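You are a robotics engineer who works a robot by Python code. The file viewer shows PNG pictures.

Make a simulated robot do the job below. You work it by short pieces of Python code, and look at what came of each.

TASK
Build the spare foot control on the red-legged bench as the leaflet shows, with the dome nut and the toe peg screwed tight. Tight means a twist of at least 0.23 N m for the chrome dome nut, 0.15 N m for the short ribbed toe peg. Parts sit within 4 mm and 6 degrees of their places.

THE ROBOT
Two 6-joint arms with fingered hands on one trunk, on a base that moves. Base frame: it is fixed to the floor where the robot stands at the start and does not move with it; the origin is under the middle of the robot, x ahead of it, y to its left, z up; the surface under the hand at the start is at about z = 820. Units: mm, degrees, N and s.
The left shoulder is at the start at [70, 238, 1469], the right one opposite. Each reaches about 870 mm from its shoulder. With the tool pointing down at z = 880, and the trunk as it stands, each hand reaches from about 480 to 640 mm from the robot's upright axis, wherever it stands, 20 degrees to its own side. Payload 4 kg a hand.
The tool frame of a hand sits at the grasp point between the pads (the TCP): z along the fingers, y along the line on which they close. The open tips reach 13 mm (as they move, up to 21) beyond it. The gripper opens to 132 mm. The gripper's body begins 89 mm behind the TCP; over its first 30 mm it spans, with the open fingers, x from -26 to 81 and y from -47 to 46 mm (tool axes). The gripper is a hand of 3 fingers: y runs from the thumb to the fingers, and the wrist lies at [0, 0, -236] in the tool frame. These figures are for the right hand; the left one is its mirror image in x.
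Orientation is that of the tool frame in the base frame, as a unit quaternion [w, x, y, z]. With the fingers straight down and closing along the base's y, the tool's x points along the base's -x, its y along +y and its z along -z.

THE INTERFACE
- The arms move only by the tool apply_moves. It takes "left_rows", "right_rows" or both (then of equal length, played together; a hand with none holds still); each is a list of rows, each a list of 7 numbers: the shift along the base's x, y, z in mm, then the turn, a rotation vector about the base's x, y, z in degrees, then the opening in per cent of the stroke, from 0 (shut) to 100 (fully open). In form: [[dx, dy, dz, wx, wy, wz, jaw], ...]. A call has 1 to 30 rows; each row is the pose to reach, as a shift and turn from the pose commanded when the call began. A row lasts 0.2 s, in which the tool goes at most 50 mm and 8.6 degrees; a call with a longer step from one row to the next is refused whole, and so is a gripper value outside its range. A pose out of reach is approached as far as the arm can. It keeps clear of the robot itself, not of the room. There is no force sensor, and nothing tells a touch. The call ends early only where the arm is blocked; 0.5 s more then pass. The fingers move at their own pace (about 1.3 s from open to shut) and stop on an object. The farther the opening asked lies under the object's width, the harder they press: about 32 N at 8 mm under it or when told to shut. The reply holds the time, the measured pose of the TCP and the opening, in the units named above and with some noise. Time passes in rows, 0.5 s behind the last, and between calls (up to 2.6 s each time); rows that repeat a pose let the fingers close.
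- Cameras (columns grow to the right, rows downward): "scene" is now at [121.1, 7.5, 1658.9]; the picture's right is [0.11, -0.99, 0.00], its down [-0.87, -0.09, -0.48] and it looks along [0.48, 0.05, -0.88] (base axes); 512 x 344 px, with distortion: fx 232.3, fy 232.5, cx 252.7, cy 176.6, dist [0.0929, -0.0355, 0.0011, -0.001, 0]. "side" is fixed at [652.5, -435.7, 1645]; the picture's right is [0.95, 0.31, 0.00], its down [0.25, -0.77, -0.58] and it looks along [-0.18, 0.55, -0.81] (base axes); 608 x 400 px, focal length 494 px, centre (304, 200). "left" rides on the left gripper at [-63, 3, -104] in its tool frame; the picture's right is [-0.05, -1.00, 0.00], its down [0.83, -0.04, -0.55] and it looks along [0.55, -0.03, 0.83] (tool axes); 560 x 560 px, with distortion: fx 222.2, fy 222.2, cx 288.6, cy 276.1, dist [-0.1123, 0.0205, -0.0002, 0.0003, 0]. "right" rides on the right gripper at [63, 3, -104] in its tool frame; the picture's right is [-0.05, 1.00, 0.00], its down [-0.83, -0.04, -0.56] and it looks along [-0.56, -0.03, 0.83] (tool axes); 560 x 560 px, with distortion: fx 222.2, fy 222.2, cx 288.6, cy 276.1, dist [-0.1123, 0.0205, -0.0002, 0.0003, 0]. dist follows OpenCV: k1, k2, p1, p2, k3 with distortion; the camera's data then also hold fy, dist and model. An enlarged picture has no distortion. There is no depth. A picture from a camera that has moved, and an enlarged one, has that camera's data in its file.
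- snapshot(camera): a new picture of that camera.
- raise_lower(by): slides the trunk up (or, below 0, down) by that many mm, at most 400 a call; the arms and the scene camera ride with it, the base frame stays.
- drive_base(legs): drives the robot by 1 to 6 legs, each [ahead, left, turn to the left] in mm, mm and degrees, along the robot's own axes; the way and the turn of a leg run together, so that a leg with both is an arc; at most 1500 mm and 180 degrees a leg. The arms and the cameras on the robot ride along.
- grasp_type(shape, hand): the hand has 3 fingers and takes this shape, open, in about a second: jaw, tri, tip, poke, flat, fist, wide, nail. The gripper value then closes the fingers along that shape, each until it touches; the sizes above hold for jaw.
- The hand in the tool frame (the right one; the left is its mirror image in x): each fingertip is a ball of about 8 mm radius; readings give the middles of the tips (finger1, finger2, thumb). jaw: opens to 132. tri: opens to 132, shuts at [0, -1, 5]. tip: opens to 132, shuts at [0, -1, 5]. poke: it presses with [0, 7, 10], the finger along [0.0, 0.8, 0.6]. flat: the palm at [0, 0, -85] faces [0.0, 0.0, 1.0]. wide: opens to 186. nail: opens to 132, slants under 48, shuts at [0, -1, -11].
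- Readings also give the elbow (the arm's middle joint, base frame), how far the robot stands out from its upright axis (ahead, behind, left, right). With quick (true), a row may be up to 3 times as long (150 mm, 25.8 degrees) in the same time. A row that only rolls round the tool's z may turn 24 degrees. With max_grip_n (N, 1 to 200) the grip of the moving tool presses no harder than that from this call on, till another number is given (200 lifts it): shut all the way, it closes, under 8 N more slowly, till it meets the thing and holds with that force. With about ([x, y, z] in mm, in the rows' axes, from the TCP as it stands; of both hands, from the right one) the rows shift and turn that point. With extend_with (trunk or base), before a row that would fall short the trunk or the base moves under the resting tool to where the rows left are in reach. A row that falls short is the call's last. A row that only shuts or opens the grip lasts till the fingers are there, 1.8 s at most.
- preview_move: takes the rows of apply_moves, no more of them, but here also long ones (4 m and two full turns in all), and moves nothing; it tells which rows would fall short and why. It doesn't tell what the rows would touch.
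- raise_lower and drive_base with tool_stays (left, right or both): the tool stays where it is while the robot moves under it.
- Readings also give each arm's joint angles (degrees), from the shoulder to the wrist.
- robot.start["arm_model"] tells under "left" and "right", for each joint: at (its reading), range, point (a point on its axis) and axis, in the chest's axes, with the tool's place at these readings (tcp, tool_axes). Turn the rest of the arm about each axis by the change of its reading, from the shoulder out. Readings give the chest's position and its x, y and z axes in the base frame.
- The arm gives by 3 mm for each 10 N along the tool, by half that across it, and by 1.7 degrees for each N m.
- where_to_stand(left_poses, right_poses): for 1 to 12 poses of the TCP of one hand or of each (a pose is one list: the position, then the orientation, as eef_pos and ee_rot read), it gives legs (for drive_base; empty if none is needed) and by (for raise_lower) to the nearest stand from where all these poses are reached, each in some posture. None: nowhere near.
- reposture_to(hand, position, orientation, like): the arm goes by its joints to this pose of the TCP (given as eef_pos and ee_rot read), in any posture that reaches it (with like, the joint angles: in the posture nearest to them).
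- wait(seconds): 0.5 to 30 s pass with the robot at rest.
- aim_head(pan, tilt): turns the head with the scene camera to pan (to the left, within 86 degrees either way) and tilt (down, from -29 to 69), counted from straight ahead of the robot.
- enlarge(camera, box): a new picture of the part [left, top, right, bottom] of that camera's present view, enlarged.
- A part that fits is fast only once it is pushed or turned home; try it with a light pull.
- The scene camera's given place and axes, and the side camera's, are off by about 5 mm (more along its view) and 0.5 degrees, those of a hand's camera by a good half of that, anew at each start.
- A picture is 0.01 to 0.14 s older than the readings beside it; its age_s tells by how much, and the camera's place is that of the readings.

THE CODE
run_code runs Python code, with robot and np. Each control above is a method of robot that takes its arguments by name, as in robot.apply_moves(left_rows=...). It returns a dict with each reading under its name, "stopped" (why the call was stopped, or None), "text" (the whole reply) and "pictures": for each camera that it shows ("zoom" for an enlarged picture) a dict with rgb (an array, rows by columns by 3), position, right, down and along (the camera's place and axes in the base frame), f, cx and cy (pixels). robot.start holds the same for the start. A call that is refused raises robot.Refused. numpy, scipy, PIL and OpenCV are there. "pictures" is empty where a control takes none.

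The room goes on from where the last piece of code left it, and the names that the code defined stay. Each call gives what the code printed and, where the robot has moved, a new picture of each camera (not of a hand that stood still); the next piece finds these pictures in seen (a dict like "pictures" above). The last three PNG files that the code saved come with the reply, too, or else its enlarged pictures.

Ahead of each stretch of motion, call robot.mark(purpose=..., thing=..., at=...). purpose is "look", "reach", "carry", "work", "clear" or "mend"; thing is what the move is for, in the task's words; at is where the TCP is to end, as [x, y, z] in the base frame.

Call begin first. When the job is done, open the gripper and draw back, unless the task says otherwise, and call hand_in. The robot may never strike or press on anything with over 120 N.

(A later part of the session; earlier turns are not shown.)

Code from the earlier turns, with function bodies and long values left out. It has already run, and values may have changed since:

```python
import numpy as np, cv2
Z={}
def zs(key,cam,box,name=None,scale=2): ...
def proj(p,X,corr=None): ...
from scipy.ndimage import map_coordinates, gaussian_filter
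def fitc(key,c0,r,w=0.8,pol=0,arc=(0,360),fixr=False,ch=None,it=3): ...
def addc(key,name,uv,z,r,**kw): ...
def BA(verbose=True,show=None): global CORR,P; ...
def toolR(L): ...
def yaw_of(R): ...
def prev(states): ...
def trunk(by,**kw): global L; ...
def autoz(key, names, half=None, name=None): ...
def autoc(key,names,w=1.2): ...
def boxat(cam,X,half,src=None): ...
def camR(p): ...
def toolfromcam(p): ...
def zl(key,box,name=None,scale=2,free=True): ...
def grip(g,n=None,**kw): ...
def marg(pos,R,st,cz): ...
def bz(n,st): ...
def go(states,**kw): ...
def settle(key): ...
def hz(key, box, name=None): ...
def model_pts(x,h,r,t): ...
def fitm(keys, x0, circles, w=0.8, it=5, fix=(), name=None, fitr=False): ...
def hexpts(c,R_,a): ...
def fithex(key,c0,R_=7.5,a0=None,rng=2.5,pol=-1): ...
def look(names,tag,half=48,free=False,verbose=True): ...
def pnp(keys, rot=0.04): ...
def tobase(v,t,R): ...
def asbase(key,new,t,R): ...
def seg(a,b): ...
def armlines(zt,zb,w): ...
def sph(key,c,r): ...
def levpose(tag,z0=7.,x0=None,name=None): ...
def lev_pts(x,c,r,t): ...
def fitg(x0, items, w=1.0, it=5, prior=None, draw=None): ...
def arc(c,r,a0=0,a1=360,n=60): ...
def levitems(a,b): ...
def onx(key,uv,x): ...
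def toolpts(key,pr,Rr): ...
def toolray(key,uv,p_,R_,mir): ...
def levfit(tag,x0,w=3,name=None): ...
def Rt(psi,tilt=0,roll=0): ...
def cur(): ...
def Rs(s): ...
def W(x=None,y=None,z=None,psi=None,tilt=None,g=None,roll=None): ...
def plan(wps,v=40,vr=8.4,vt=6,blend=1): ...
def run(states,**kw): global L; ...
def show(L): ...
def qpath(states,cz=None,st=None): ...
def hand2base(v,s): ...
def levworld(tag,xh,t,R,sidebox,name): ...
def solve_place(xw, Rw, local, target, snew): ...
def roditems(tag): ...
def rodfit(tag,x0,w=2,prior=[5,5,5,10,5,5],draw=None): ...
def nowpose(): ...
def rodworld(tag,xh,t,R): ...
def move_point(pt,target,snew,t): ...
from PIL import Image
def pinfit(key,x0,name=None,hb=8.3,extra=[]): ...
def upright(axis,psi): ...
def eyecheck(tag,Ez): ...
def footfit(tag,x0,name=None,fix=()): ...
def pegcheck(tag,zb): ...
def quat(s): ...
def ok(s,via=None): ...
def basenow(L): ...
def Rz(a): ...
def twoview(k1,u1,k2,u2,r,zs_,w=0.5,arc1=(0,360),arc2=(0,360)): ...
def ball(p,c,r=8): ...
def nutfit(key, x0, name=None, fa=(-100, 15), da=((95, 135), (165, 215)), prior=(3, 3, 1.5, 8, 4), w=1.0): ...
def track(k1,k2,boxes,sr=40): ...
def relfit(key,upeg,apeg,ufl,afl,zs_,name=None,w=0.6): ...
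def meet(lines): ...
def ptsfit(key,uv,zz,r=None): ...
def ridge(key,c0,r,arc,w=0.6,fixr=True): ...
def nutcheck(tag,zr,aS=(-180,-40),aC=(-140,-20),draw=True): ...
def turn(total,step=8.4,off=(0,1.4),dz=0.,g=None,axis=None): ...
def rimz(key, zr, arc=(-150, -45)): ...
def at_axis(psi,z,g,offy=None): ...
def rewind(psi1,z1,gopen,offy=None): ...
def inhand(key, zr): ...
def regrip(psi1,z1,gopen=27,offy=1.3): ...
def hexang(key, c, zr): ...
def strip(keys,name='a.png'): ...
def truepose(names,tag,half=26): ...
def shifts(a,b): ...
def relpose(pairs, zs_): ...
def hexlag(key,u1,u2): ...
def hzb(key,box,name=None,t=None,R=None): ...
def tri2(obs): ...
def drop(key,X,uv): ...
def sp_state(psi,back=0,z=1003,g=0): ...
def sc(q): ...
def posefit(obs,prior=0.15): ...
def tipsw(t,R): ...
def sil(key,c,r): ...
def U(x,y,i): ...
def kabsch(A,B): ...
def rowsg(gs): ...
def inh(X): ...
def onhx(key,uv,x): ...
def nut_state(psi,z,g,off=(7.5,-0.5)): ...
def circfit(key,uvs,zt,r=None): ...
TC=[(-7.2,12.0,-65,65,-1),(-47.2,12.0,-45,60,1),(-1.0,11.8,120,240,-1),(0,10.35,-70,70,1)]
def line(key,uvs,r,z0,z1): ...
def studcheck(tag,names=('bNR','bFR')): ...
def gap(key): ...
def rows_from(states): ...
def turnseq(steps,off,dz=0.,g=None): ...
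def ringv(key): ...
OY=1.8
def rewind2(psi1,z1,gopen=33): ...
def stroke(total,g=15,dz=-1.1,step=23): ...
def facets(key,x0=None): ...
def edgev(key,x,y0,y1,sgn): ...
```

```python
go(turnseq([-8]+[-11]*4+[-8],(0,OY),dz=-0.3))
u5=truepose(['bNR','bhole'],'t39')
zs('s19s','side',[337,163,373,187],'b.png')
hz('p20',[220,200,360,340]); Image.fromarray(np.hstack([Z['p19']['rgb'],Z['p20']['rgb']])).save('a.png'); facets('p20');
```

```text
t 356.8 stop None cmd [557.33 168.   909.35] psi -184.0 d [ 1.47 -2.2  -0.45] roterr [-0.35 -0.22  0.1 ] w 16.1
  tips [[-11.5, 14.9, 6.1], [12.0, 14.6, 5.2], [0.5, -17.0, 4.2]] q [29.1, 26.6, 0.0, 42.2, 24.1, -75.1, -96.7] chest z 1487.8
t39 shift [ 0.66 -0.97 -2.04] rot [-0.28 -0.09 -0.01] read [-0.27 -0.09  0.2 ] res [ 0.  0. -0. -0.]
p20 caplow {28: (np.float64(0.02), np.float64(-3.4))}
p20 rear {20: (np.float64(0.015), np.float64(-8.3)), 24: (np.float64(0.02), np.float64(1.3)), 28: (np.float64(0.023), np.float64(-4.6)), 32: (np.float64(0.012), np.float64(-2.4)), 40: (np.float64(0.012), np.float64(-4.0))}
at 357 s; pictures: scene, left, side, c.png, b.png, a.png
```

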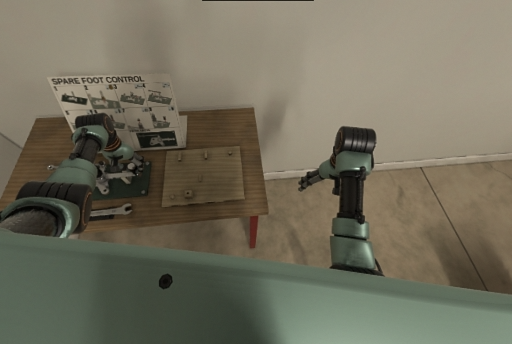

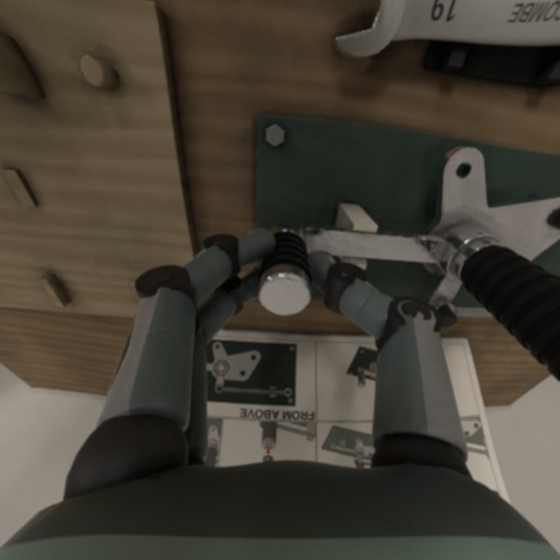

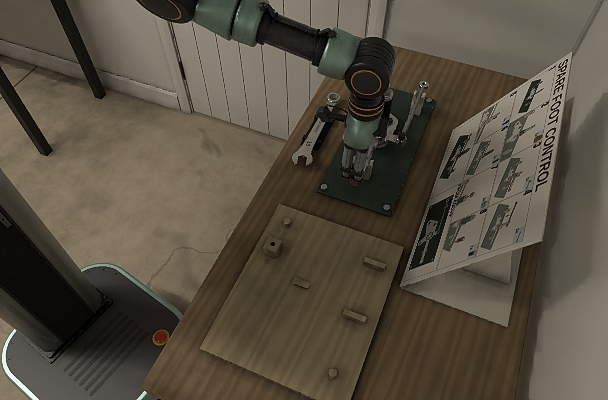

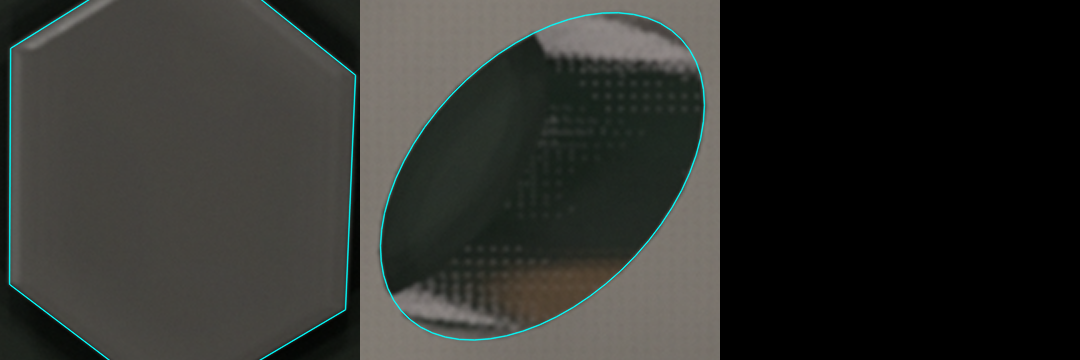

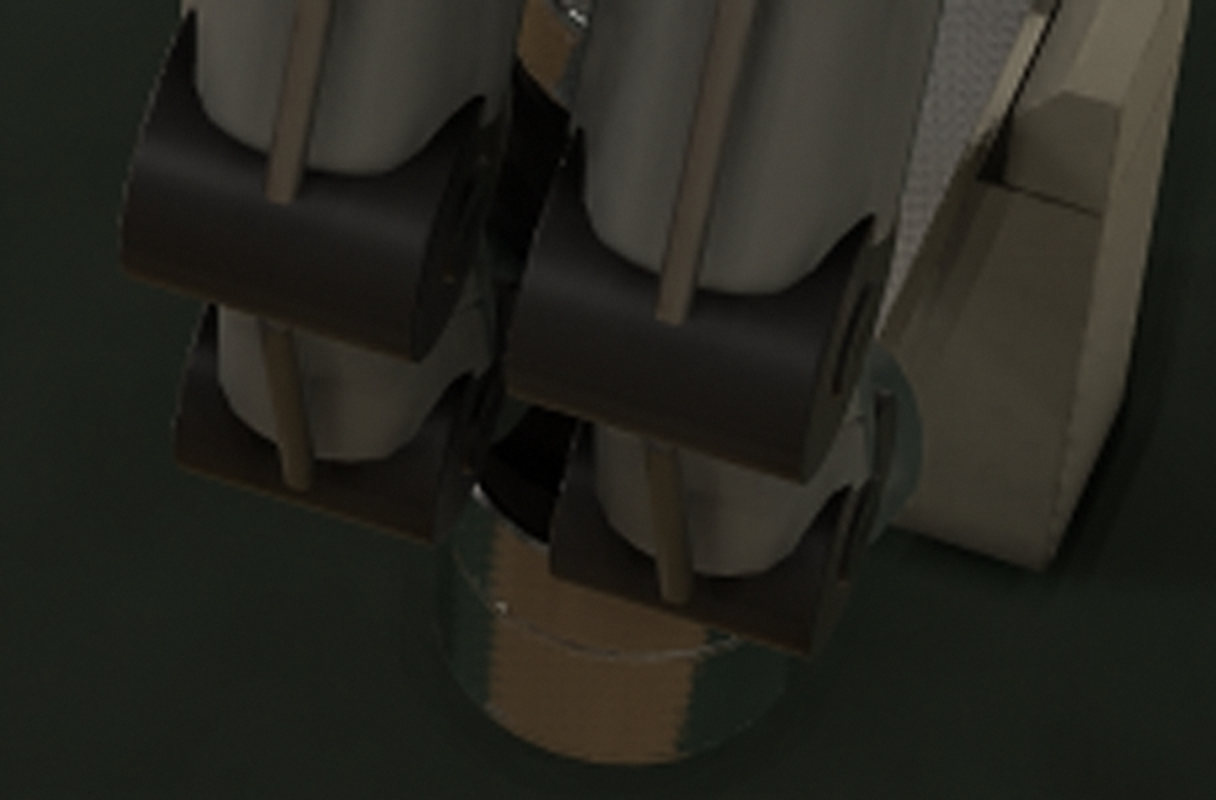

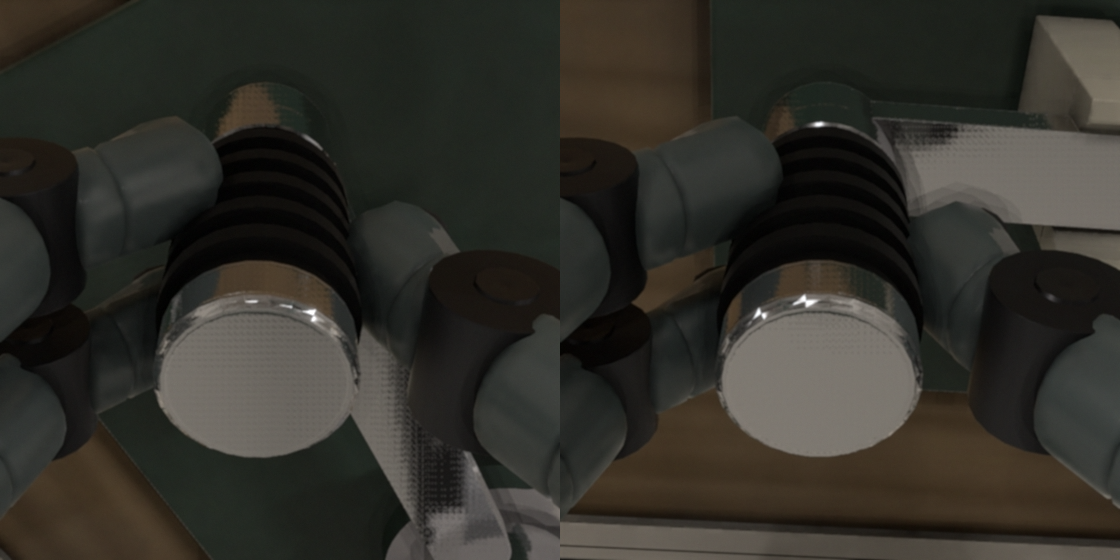

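```python
go(turnseq([-8]*5,(0,OY),dz=-0.1))
u6=truepose(['bNR','bhole'],'t40')
zs('s20s','side',[337,163,373,187],'b.png')
hz('p21',[220,200,360,340]); Image.fromarray(np.hstack([Z['p20']['rgb'],Z['p21']['rgb']])).save('a.png'); facets('p21');
print([round(edgev('s20s',x-5,360,395,-1)-edgev('s20s',x,235,296,1),1) for x in (275,285,300,320,335)])
```

```text
t 358.3 stop None cmd [558.45 167.49 909.25] psi -224.0 d [ 1.45 -1.19 -1.65] roterr [-0.47  0.07  0.67] w 16.7
  tips [[-11.6, 17.9, 5.5], [11.1, 13.5, 3.1], [0.4, -15.8, 2.7]] q [30.0, 26.5, 0.0, 40.8, 24.2, -74.9, -136.6] chest z 1488.2
t40 shift [ 1.4  -1.82 -2.73] rot [-0.62  0.42  0.72] read [-0.62  0.43  0.83] res [ 0. -0. -0.  0.]
p21 caplow {28: (np.float64(0.024), np.float64(-3.1))}
p21 rear {24: (np.float64(0.014), np.float64(5.3)), 28: (np.float64(0.019), np.float64(-2.2))}
[np.float64(189.9), np.float64(174.6), np.float64(174.3), np.float64(177.4), np.float64(191.3)]
at 358 s; pictures: scene, left, side, c.png, b.png, a.png
```

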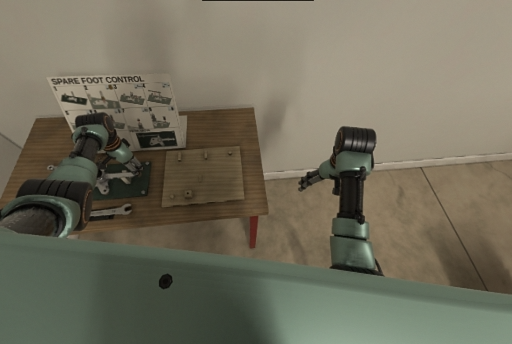

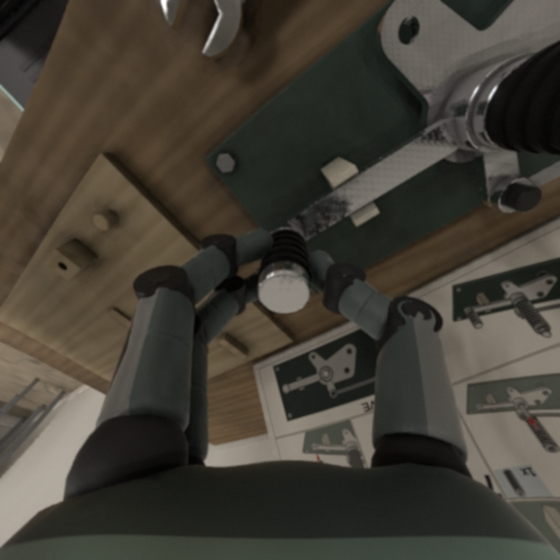

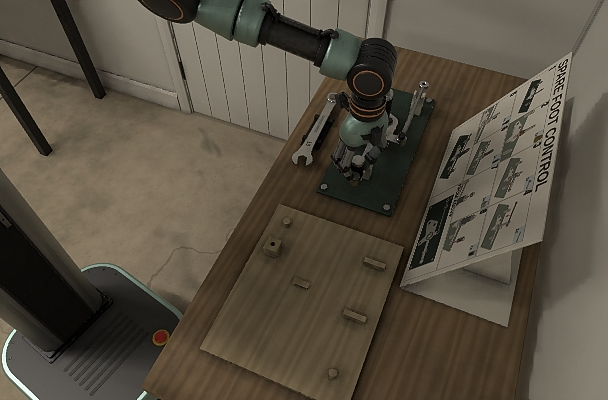

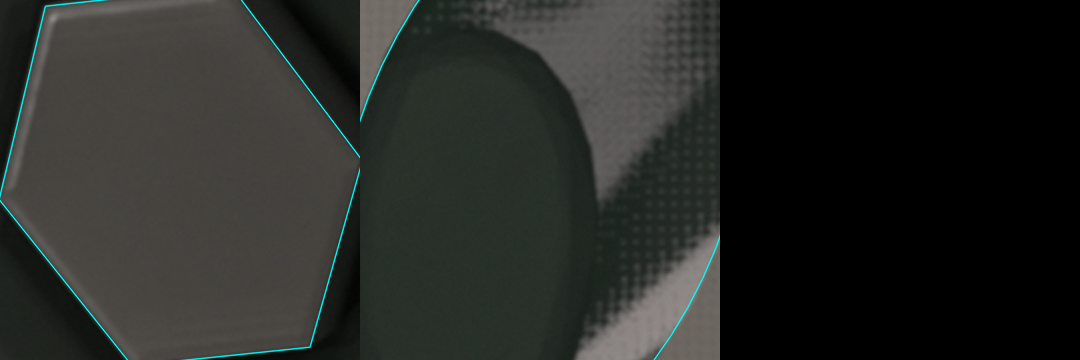

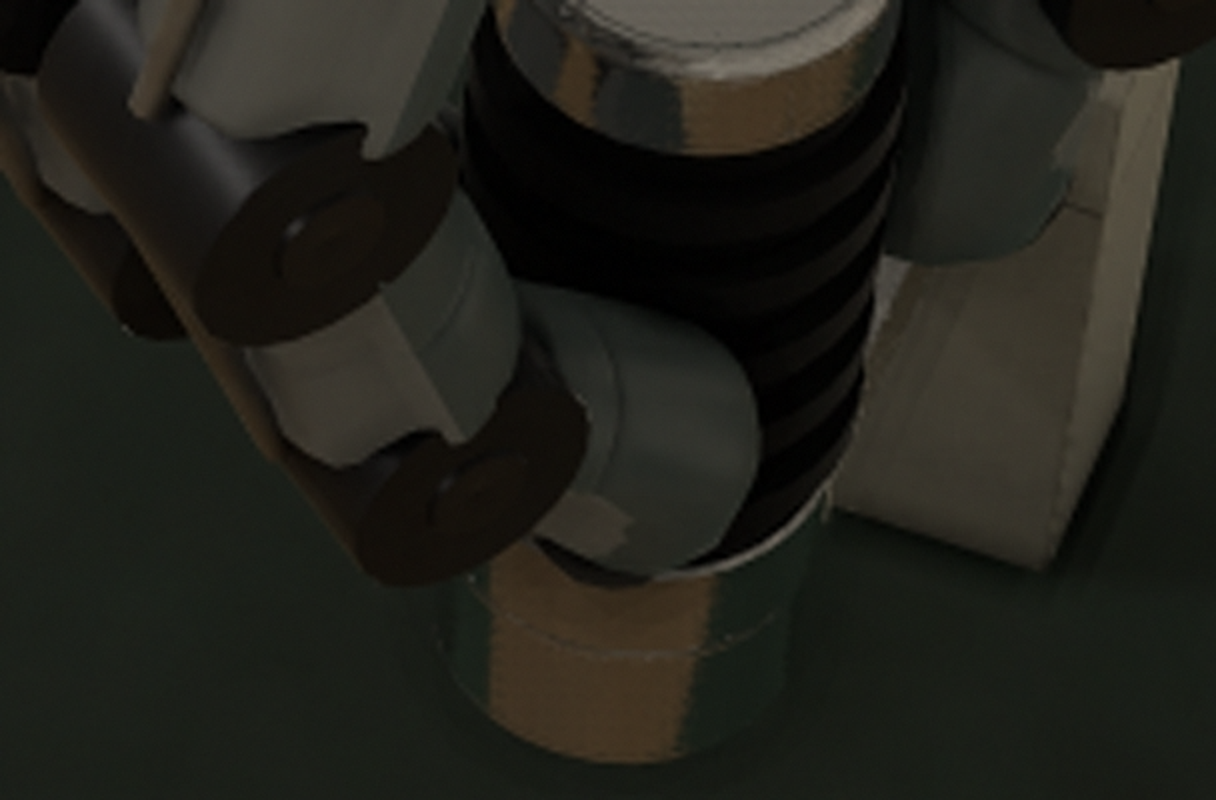

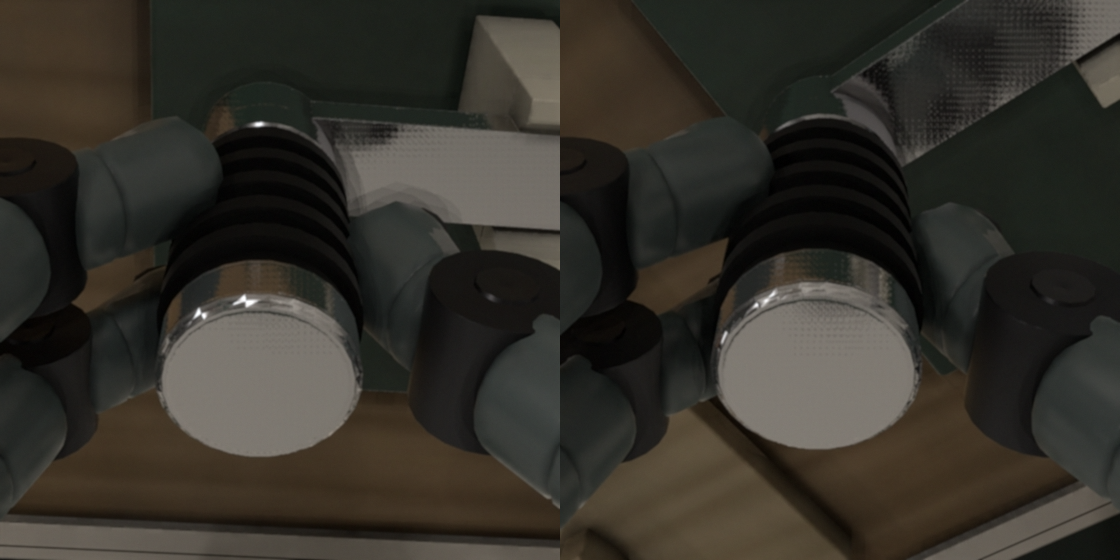

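```python
go(turnseq([-3.2]*2,(0,OY)))
u7=truepose(['bNR','bhole'],'t41')
hz('p22',[220,200,360,340]); Image.fromarray(np.hstack([Z['p21']['rgb'],Z['p22']['rgb']])).save('a.png'); facets('p22');
```

```text
t 359.3 stop None cmd [558.59 167.35 909.25] psi -230.4 d [ 2.31 -2.95 -0.95] roterr [-0.46 -0.16  0.75] w 16.2
  tips [[-11.6, 16.4, 6.5], [12.1, 12.0, 4.2], [0.4, -15.8, 2.7]] q [29.7, 26.4, 0.0, 41.4, 24.0, -74.9, -142.6] chest z 1488.2
t41 shift [ 1.47 -2.71 -2.34] rot [-0.41  0.04  0.78] read [-0.41  0.04  0.94] res [ 0. -0. -0.  0.]
p22 caplow {28: (np.float64(0.027), np.float64(3.7))}
p22 rear {20: (np.float64(0.012), np.float64(-5.9)), 28: (np.float64(0.012), np.float64(2.1)), 36: (np.float64(0.012), np.float64(-0.9)), 40: (np.float64(0.013), np.float64(3.4))}
at 359 s; pictures: scene, left, side, c.png, a.png
```

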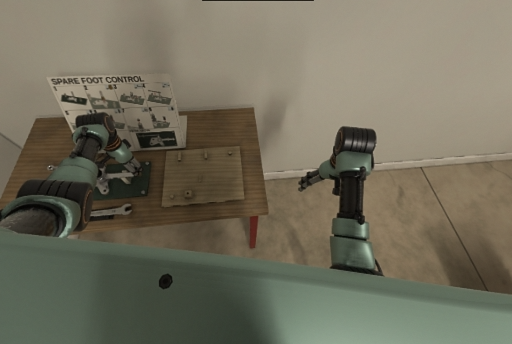

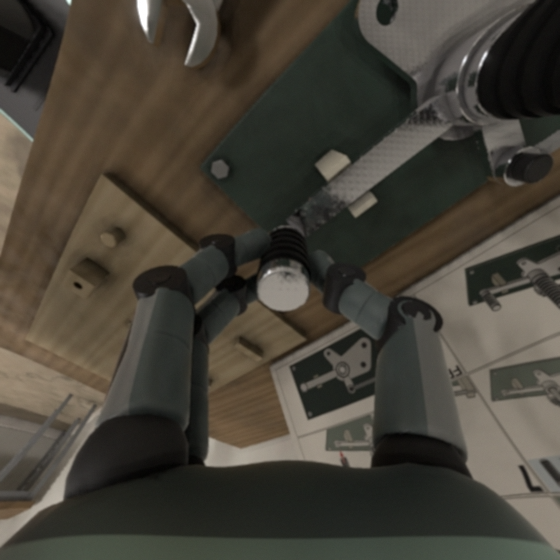

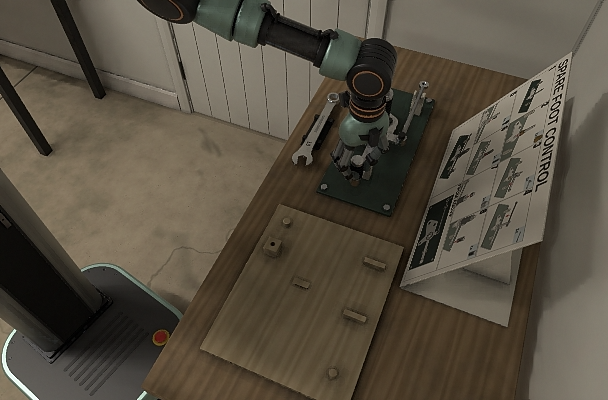

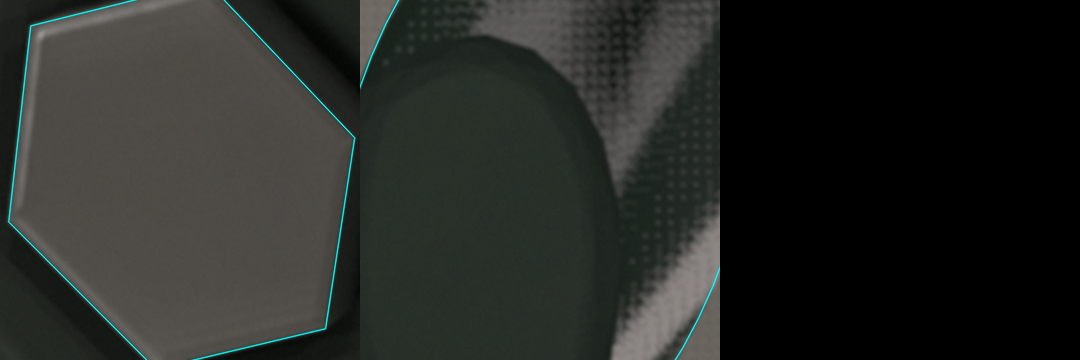

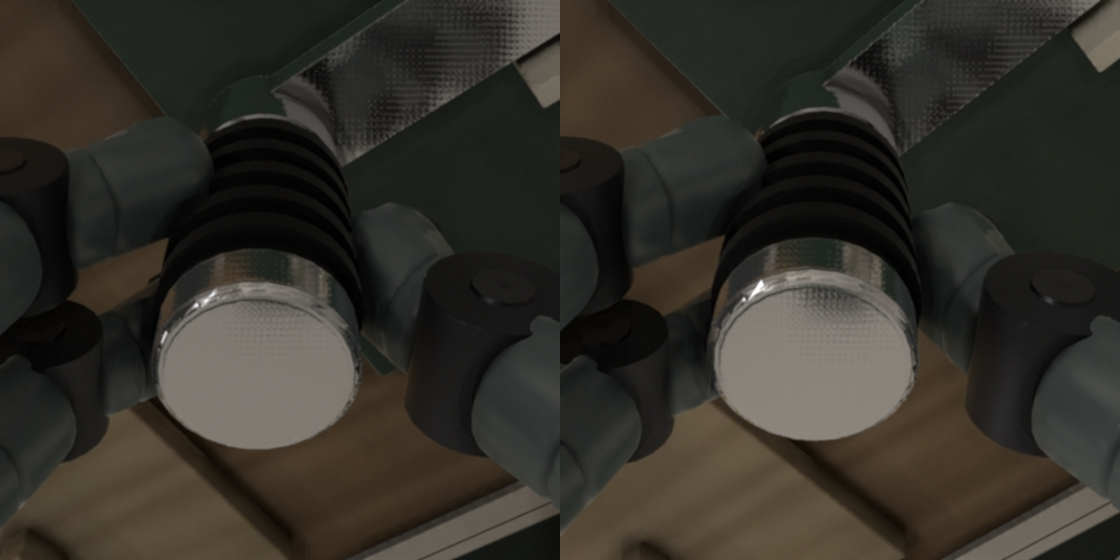

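```python
robot.mark(purpose='clear',thing='short ribbed toe peg',at=[440,90,1030])
run(rowsg([38,38]))
u8=truepose(['bNR','bhole'],'t42')
sts=plan([W(z=962,g=44),W(520,140,1000,-215,g=90),W(440,90,1030,-190,g=132)],v=[18,30,35],blend=1.3)
print(np.round(qpath(sts[::2]),0))
go(sts)
zs('fin1','side',[300,65,450,225],'a.png'); zs('fin2','scene',[35,140,165,225],'b.png')
```

```text
t 360.6 stop None cmd [558.59 167.35 909.25] psi -230.4 d [0.31 1.15 0.35] roterr [-0.2  -0.16  0.24] w 39.5
  tips [[-12.0, 26.7, 5.3], [11.9, 28.0, 5.8], [0.5, -28.4, 4.0]] q [29.5, 26.6, 0.0, 41.5, 23.9, -74.8, -143.2] chest z 1488.4
t42 shift [ 0.3  0.1 -2.1] rot [-0.15 -0.04  0.18] read [-0.15 -0.04  0.27] res [ 0. -0. -0.  0.]
[[  29.   27.    0.   42.   24.  -76. -143.   17.]
 [  26.   29.    0.   52.   26.  -83. -140.   27.]
 [  20.   31.    0.   68.   29.  -91. -126.   24.]
 [  11.   32.    0.   86.   32.  -98. -103.   17.]
 [   4.   32.    0.  100.   33. -102.  -80.   13.]]
t 363.2 stop None cmd [ 440.   90. 1030.] psi -190.0 d [ 0.3 -1.4  0.3] roterr [-0.1   0.12 -0.1 ] w 130.8
  tips [[-11.7, 73.9, 5.0], [11.8, 74.5, 4.6], [-0.4, -73.6, 4.6]] q [2.4, 31.9, 0.0, 103.1, 32.9, -103.4, -75.6] chest z 1488.4
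at 363 s; pictures: scene, left, side, c.png, a.png, b.png
```

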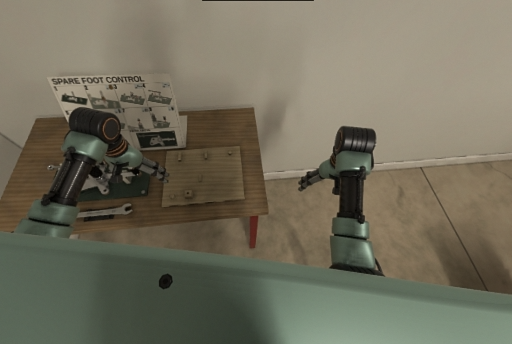

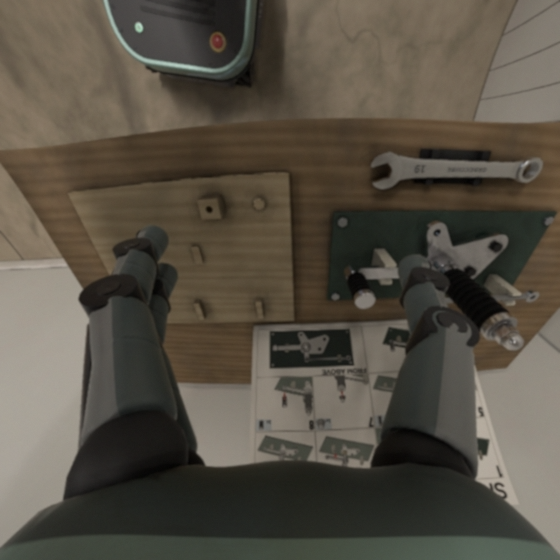

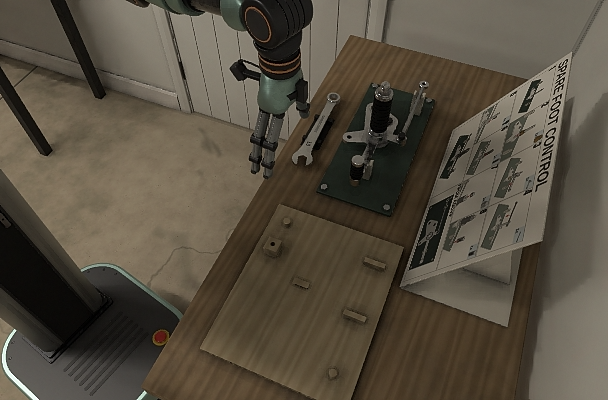

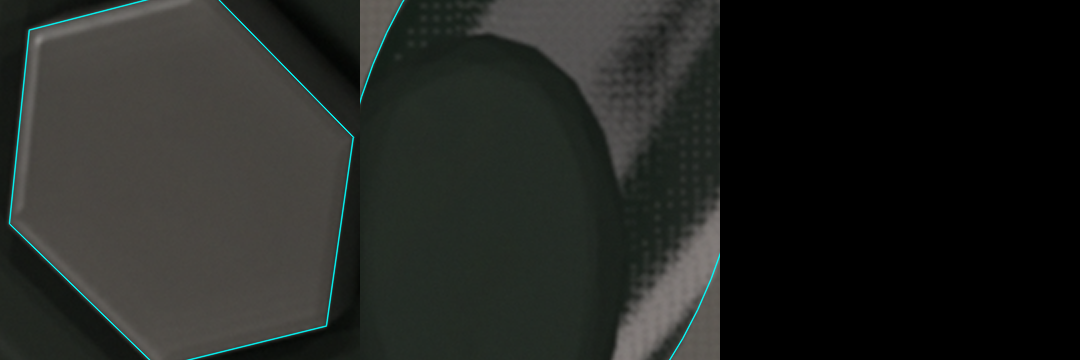

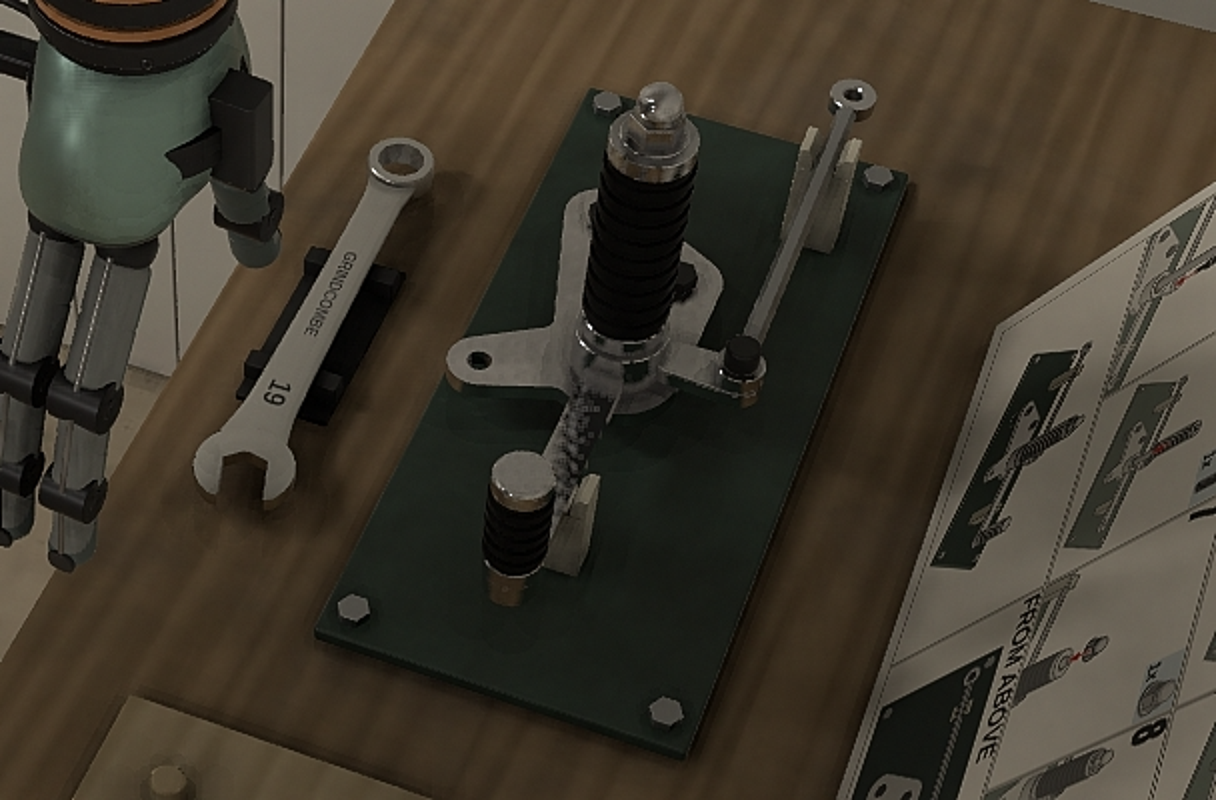

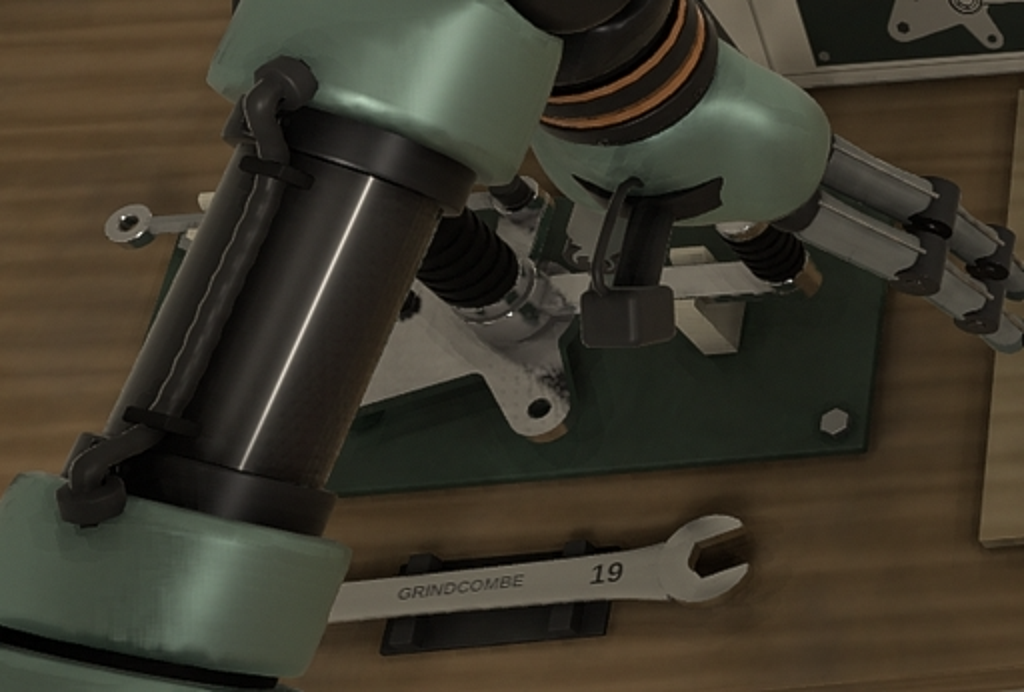

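```python
zs('fa','side',[360,72,406,102]); zs('fb','side',[385,120,431,150]); zs('fc','side',[337,163,373,187]); zs('fd','side',[400,78,446,108])
Image.fromarray(np.vstack([np.hstack([Z['fa']['rgb'],Z['fb']['rgb']]),np.hstack([Z['fc']['rgb'],Z['fd']['rgb']])])).save('a.png')
zs('fe','side',[282,138,328,168]); zs('ff','side',[318,86,354,110])
Image.fromarray(np.vstack([np.hstack([Z['sO']['rgb'],Z['sR']['rgb']]),np.hstack([Z['fe']['rgb'],Z['ff']['rgb']])])).save('b.png')
zs('fg','side',[355,120,405,153],'c.png')
```

```text
at 363 s; pictures: a.png, b.png, c.png
```

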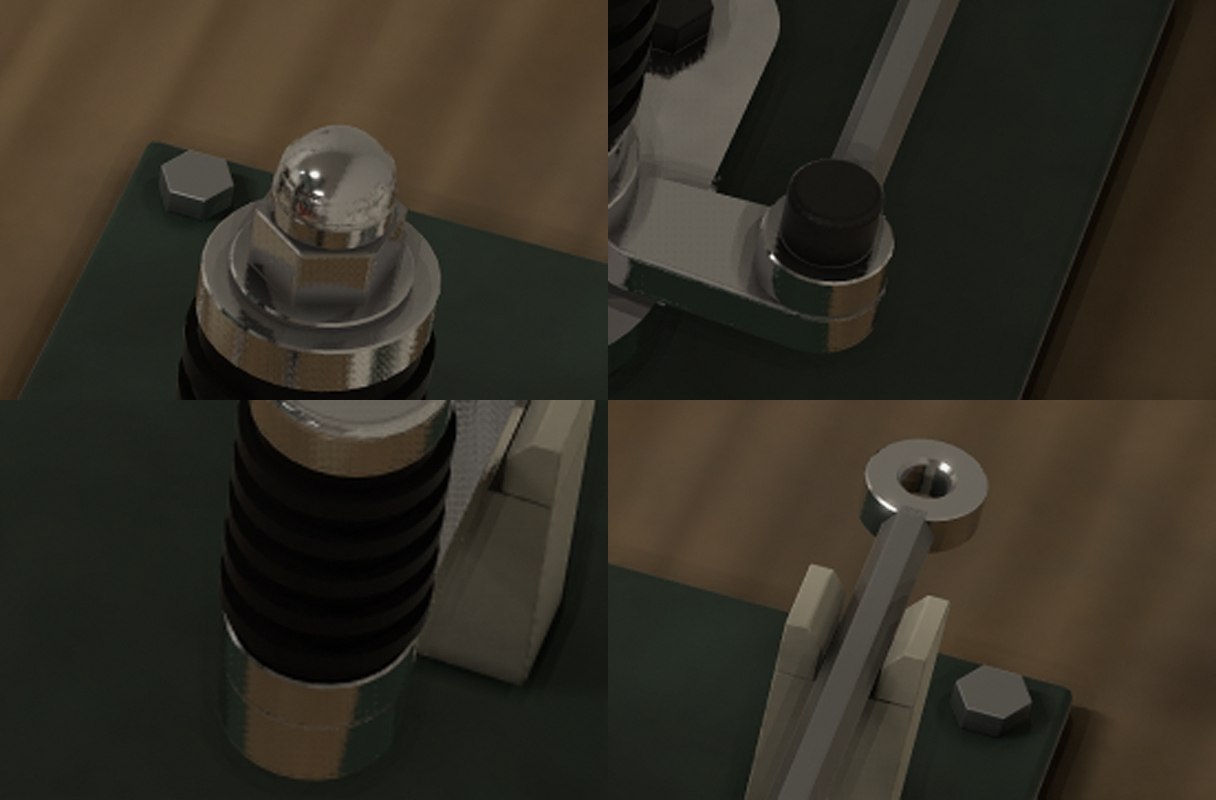

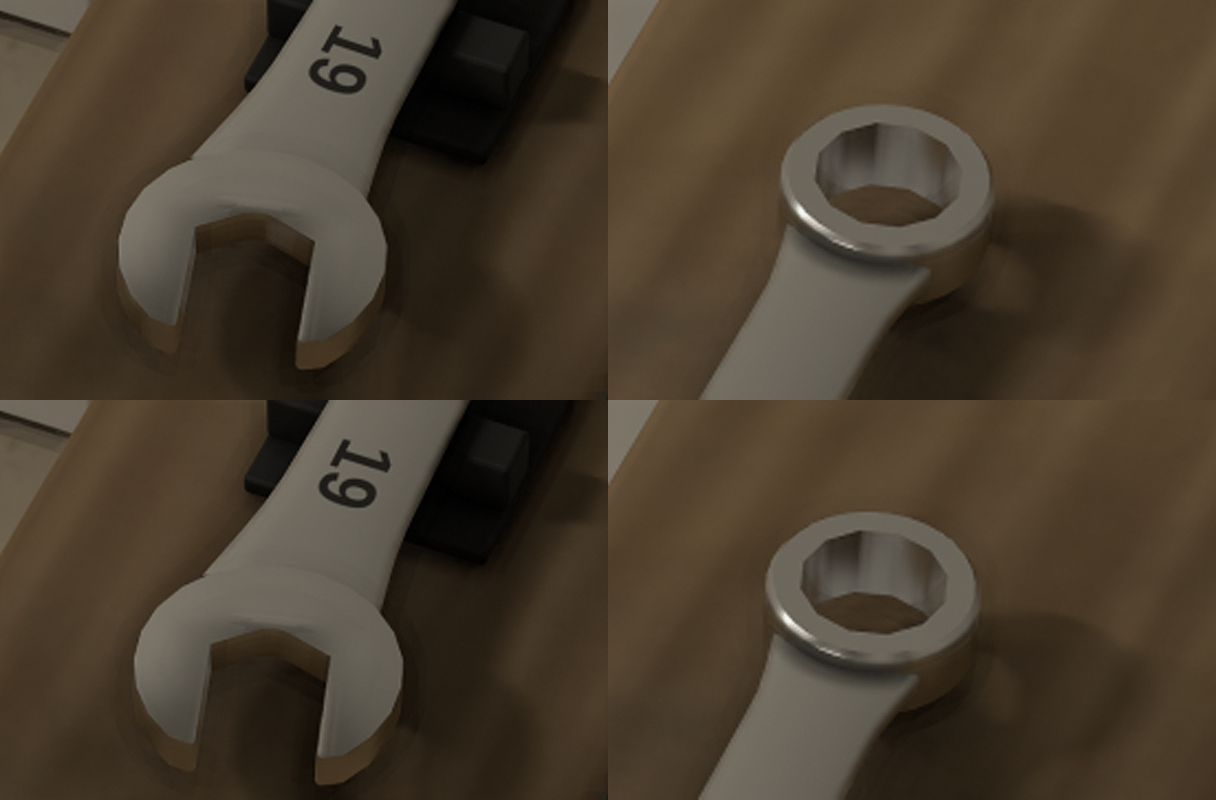

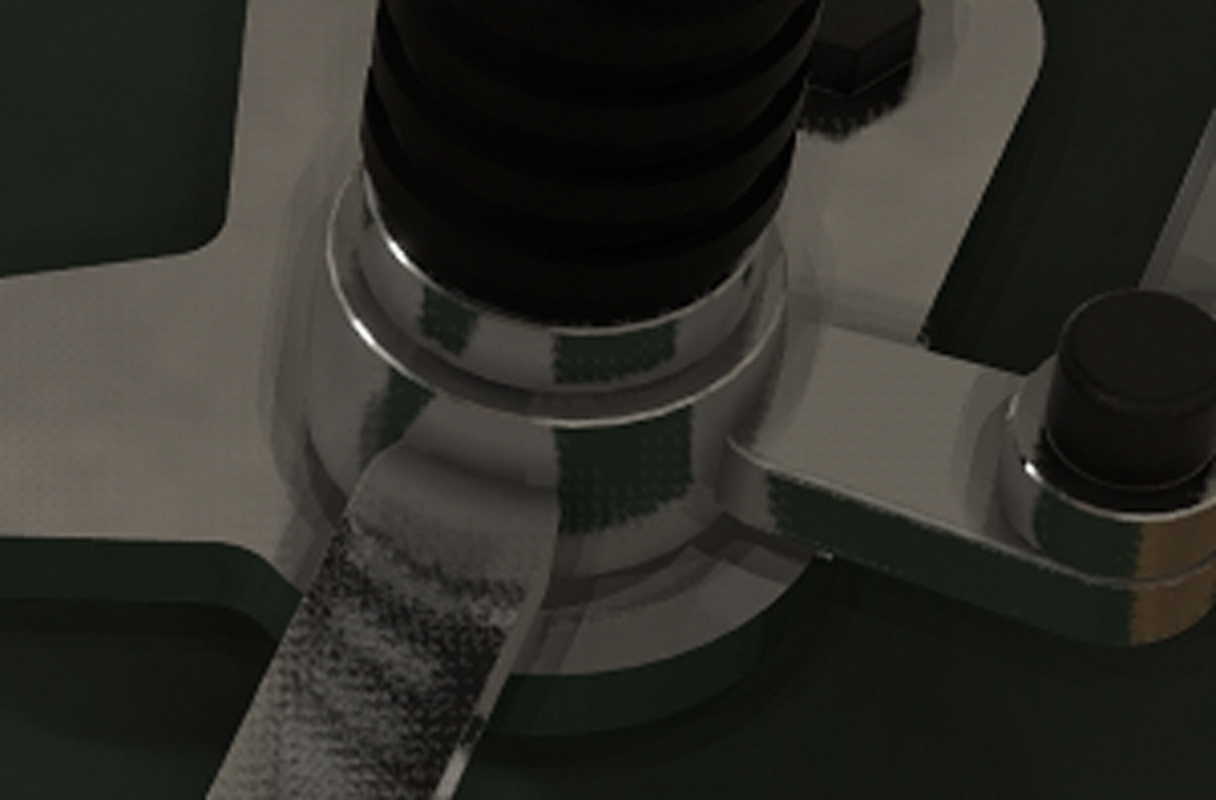

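Request:
hand_in()

```text
Handed in.
```

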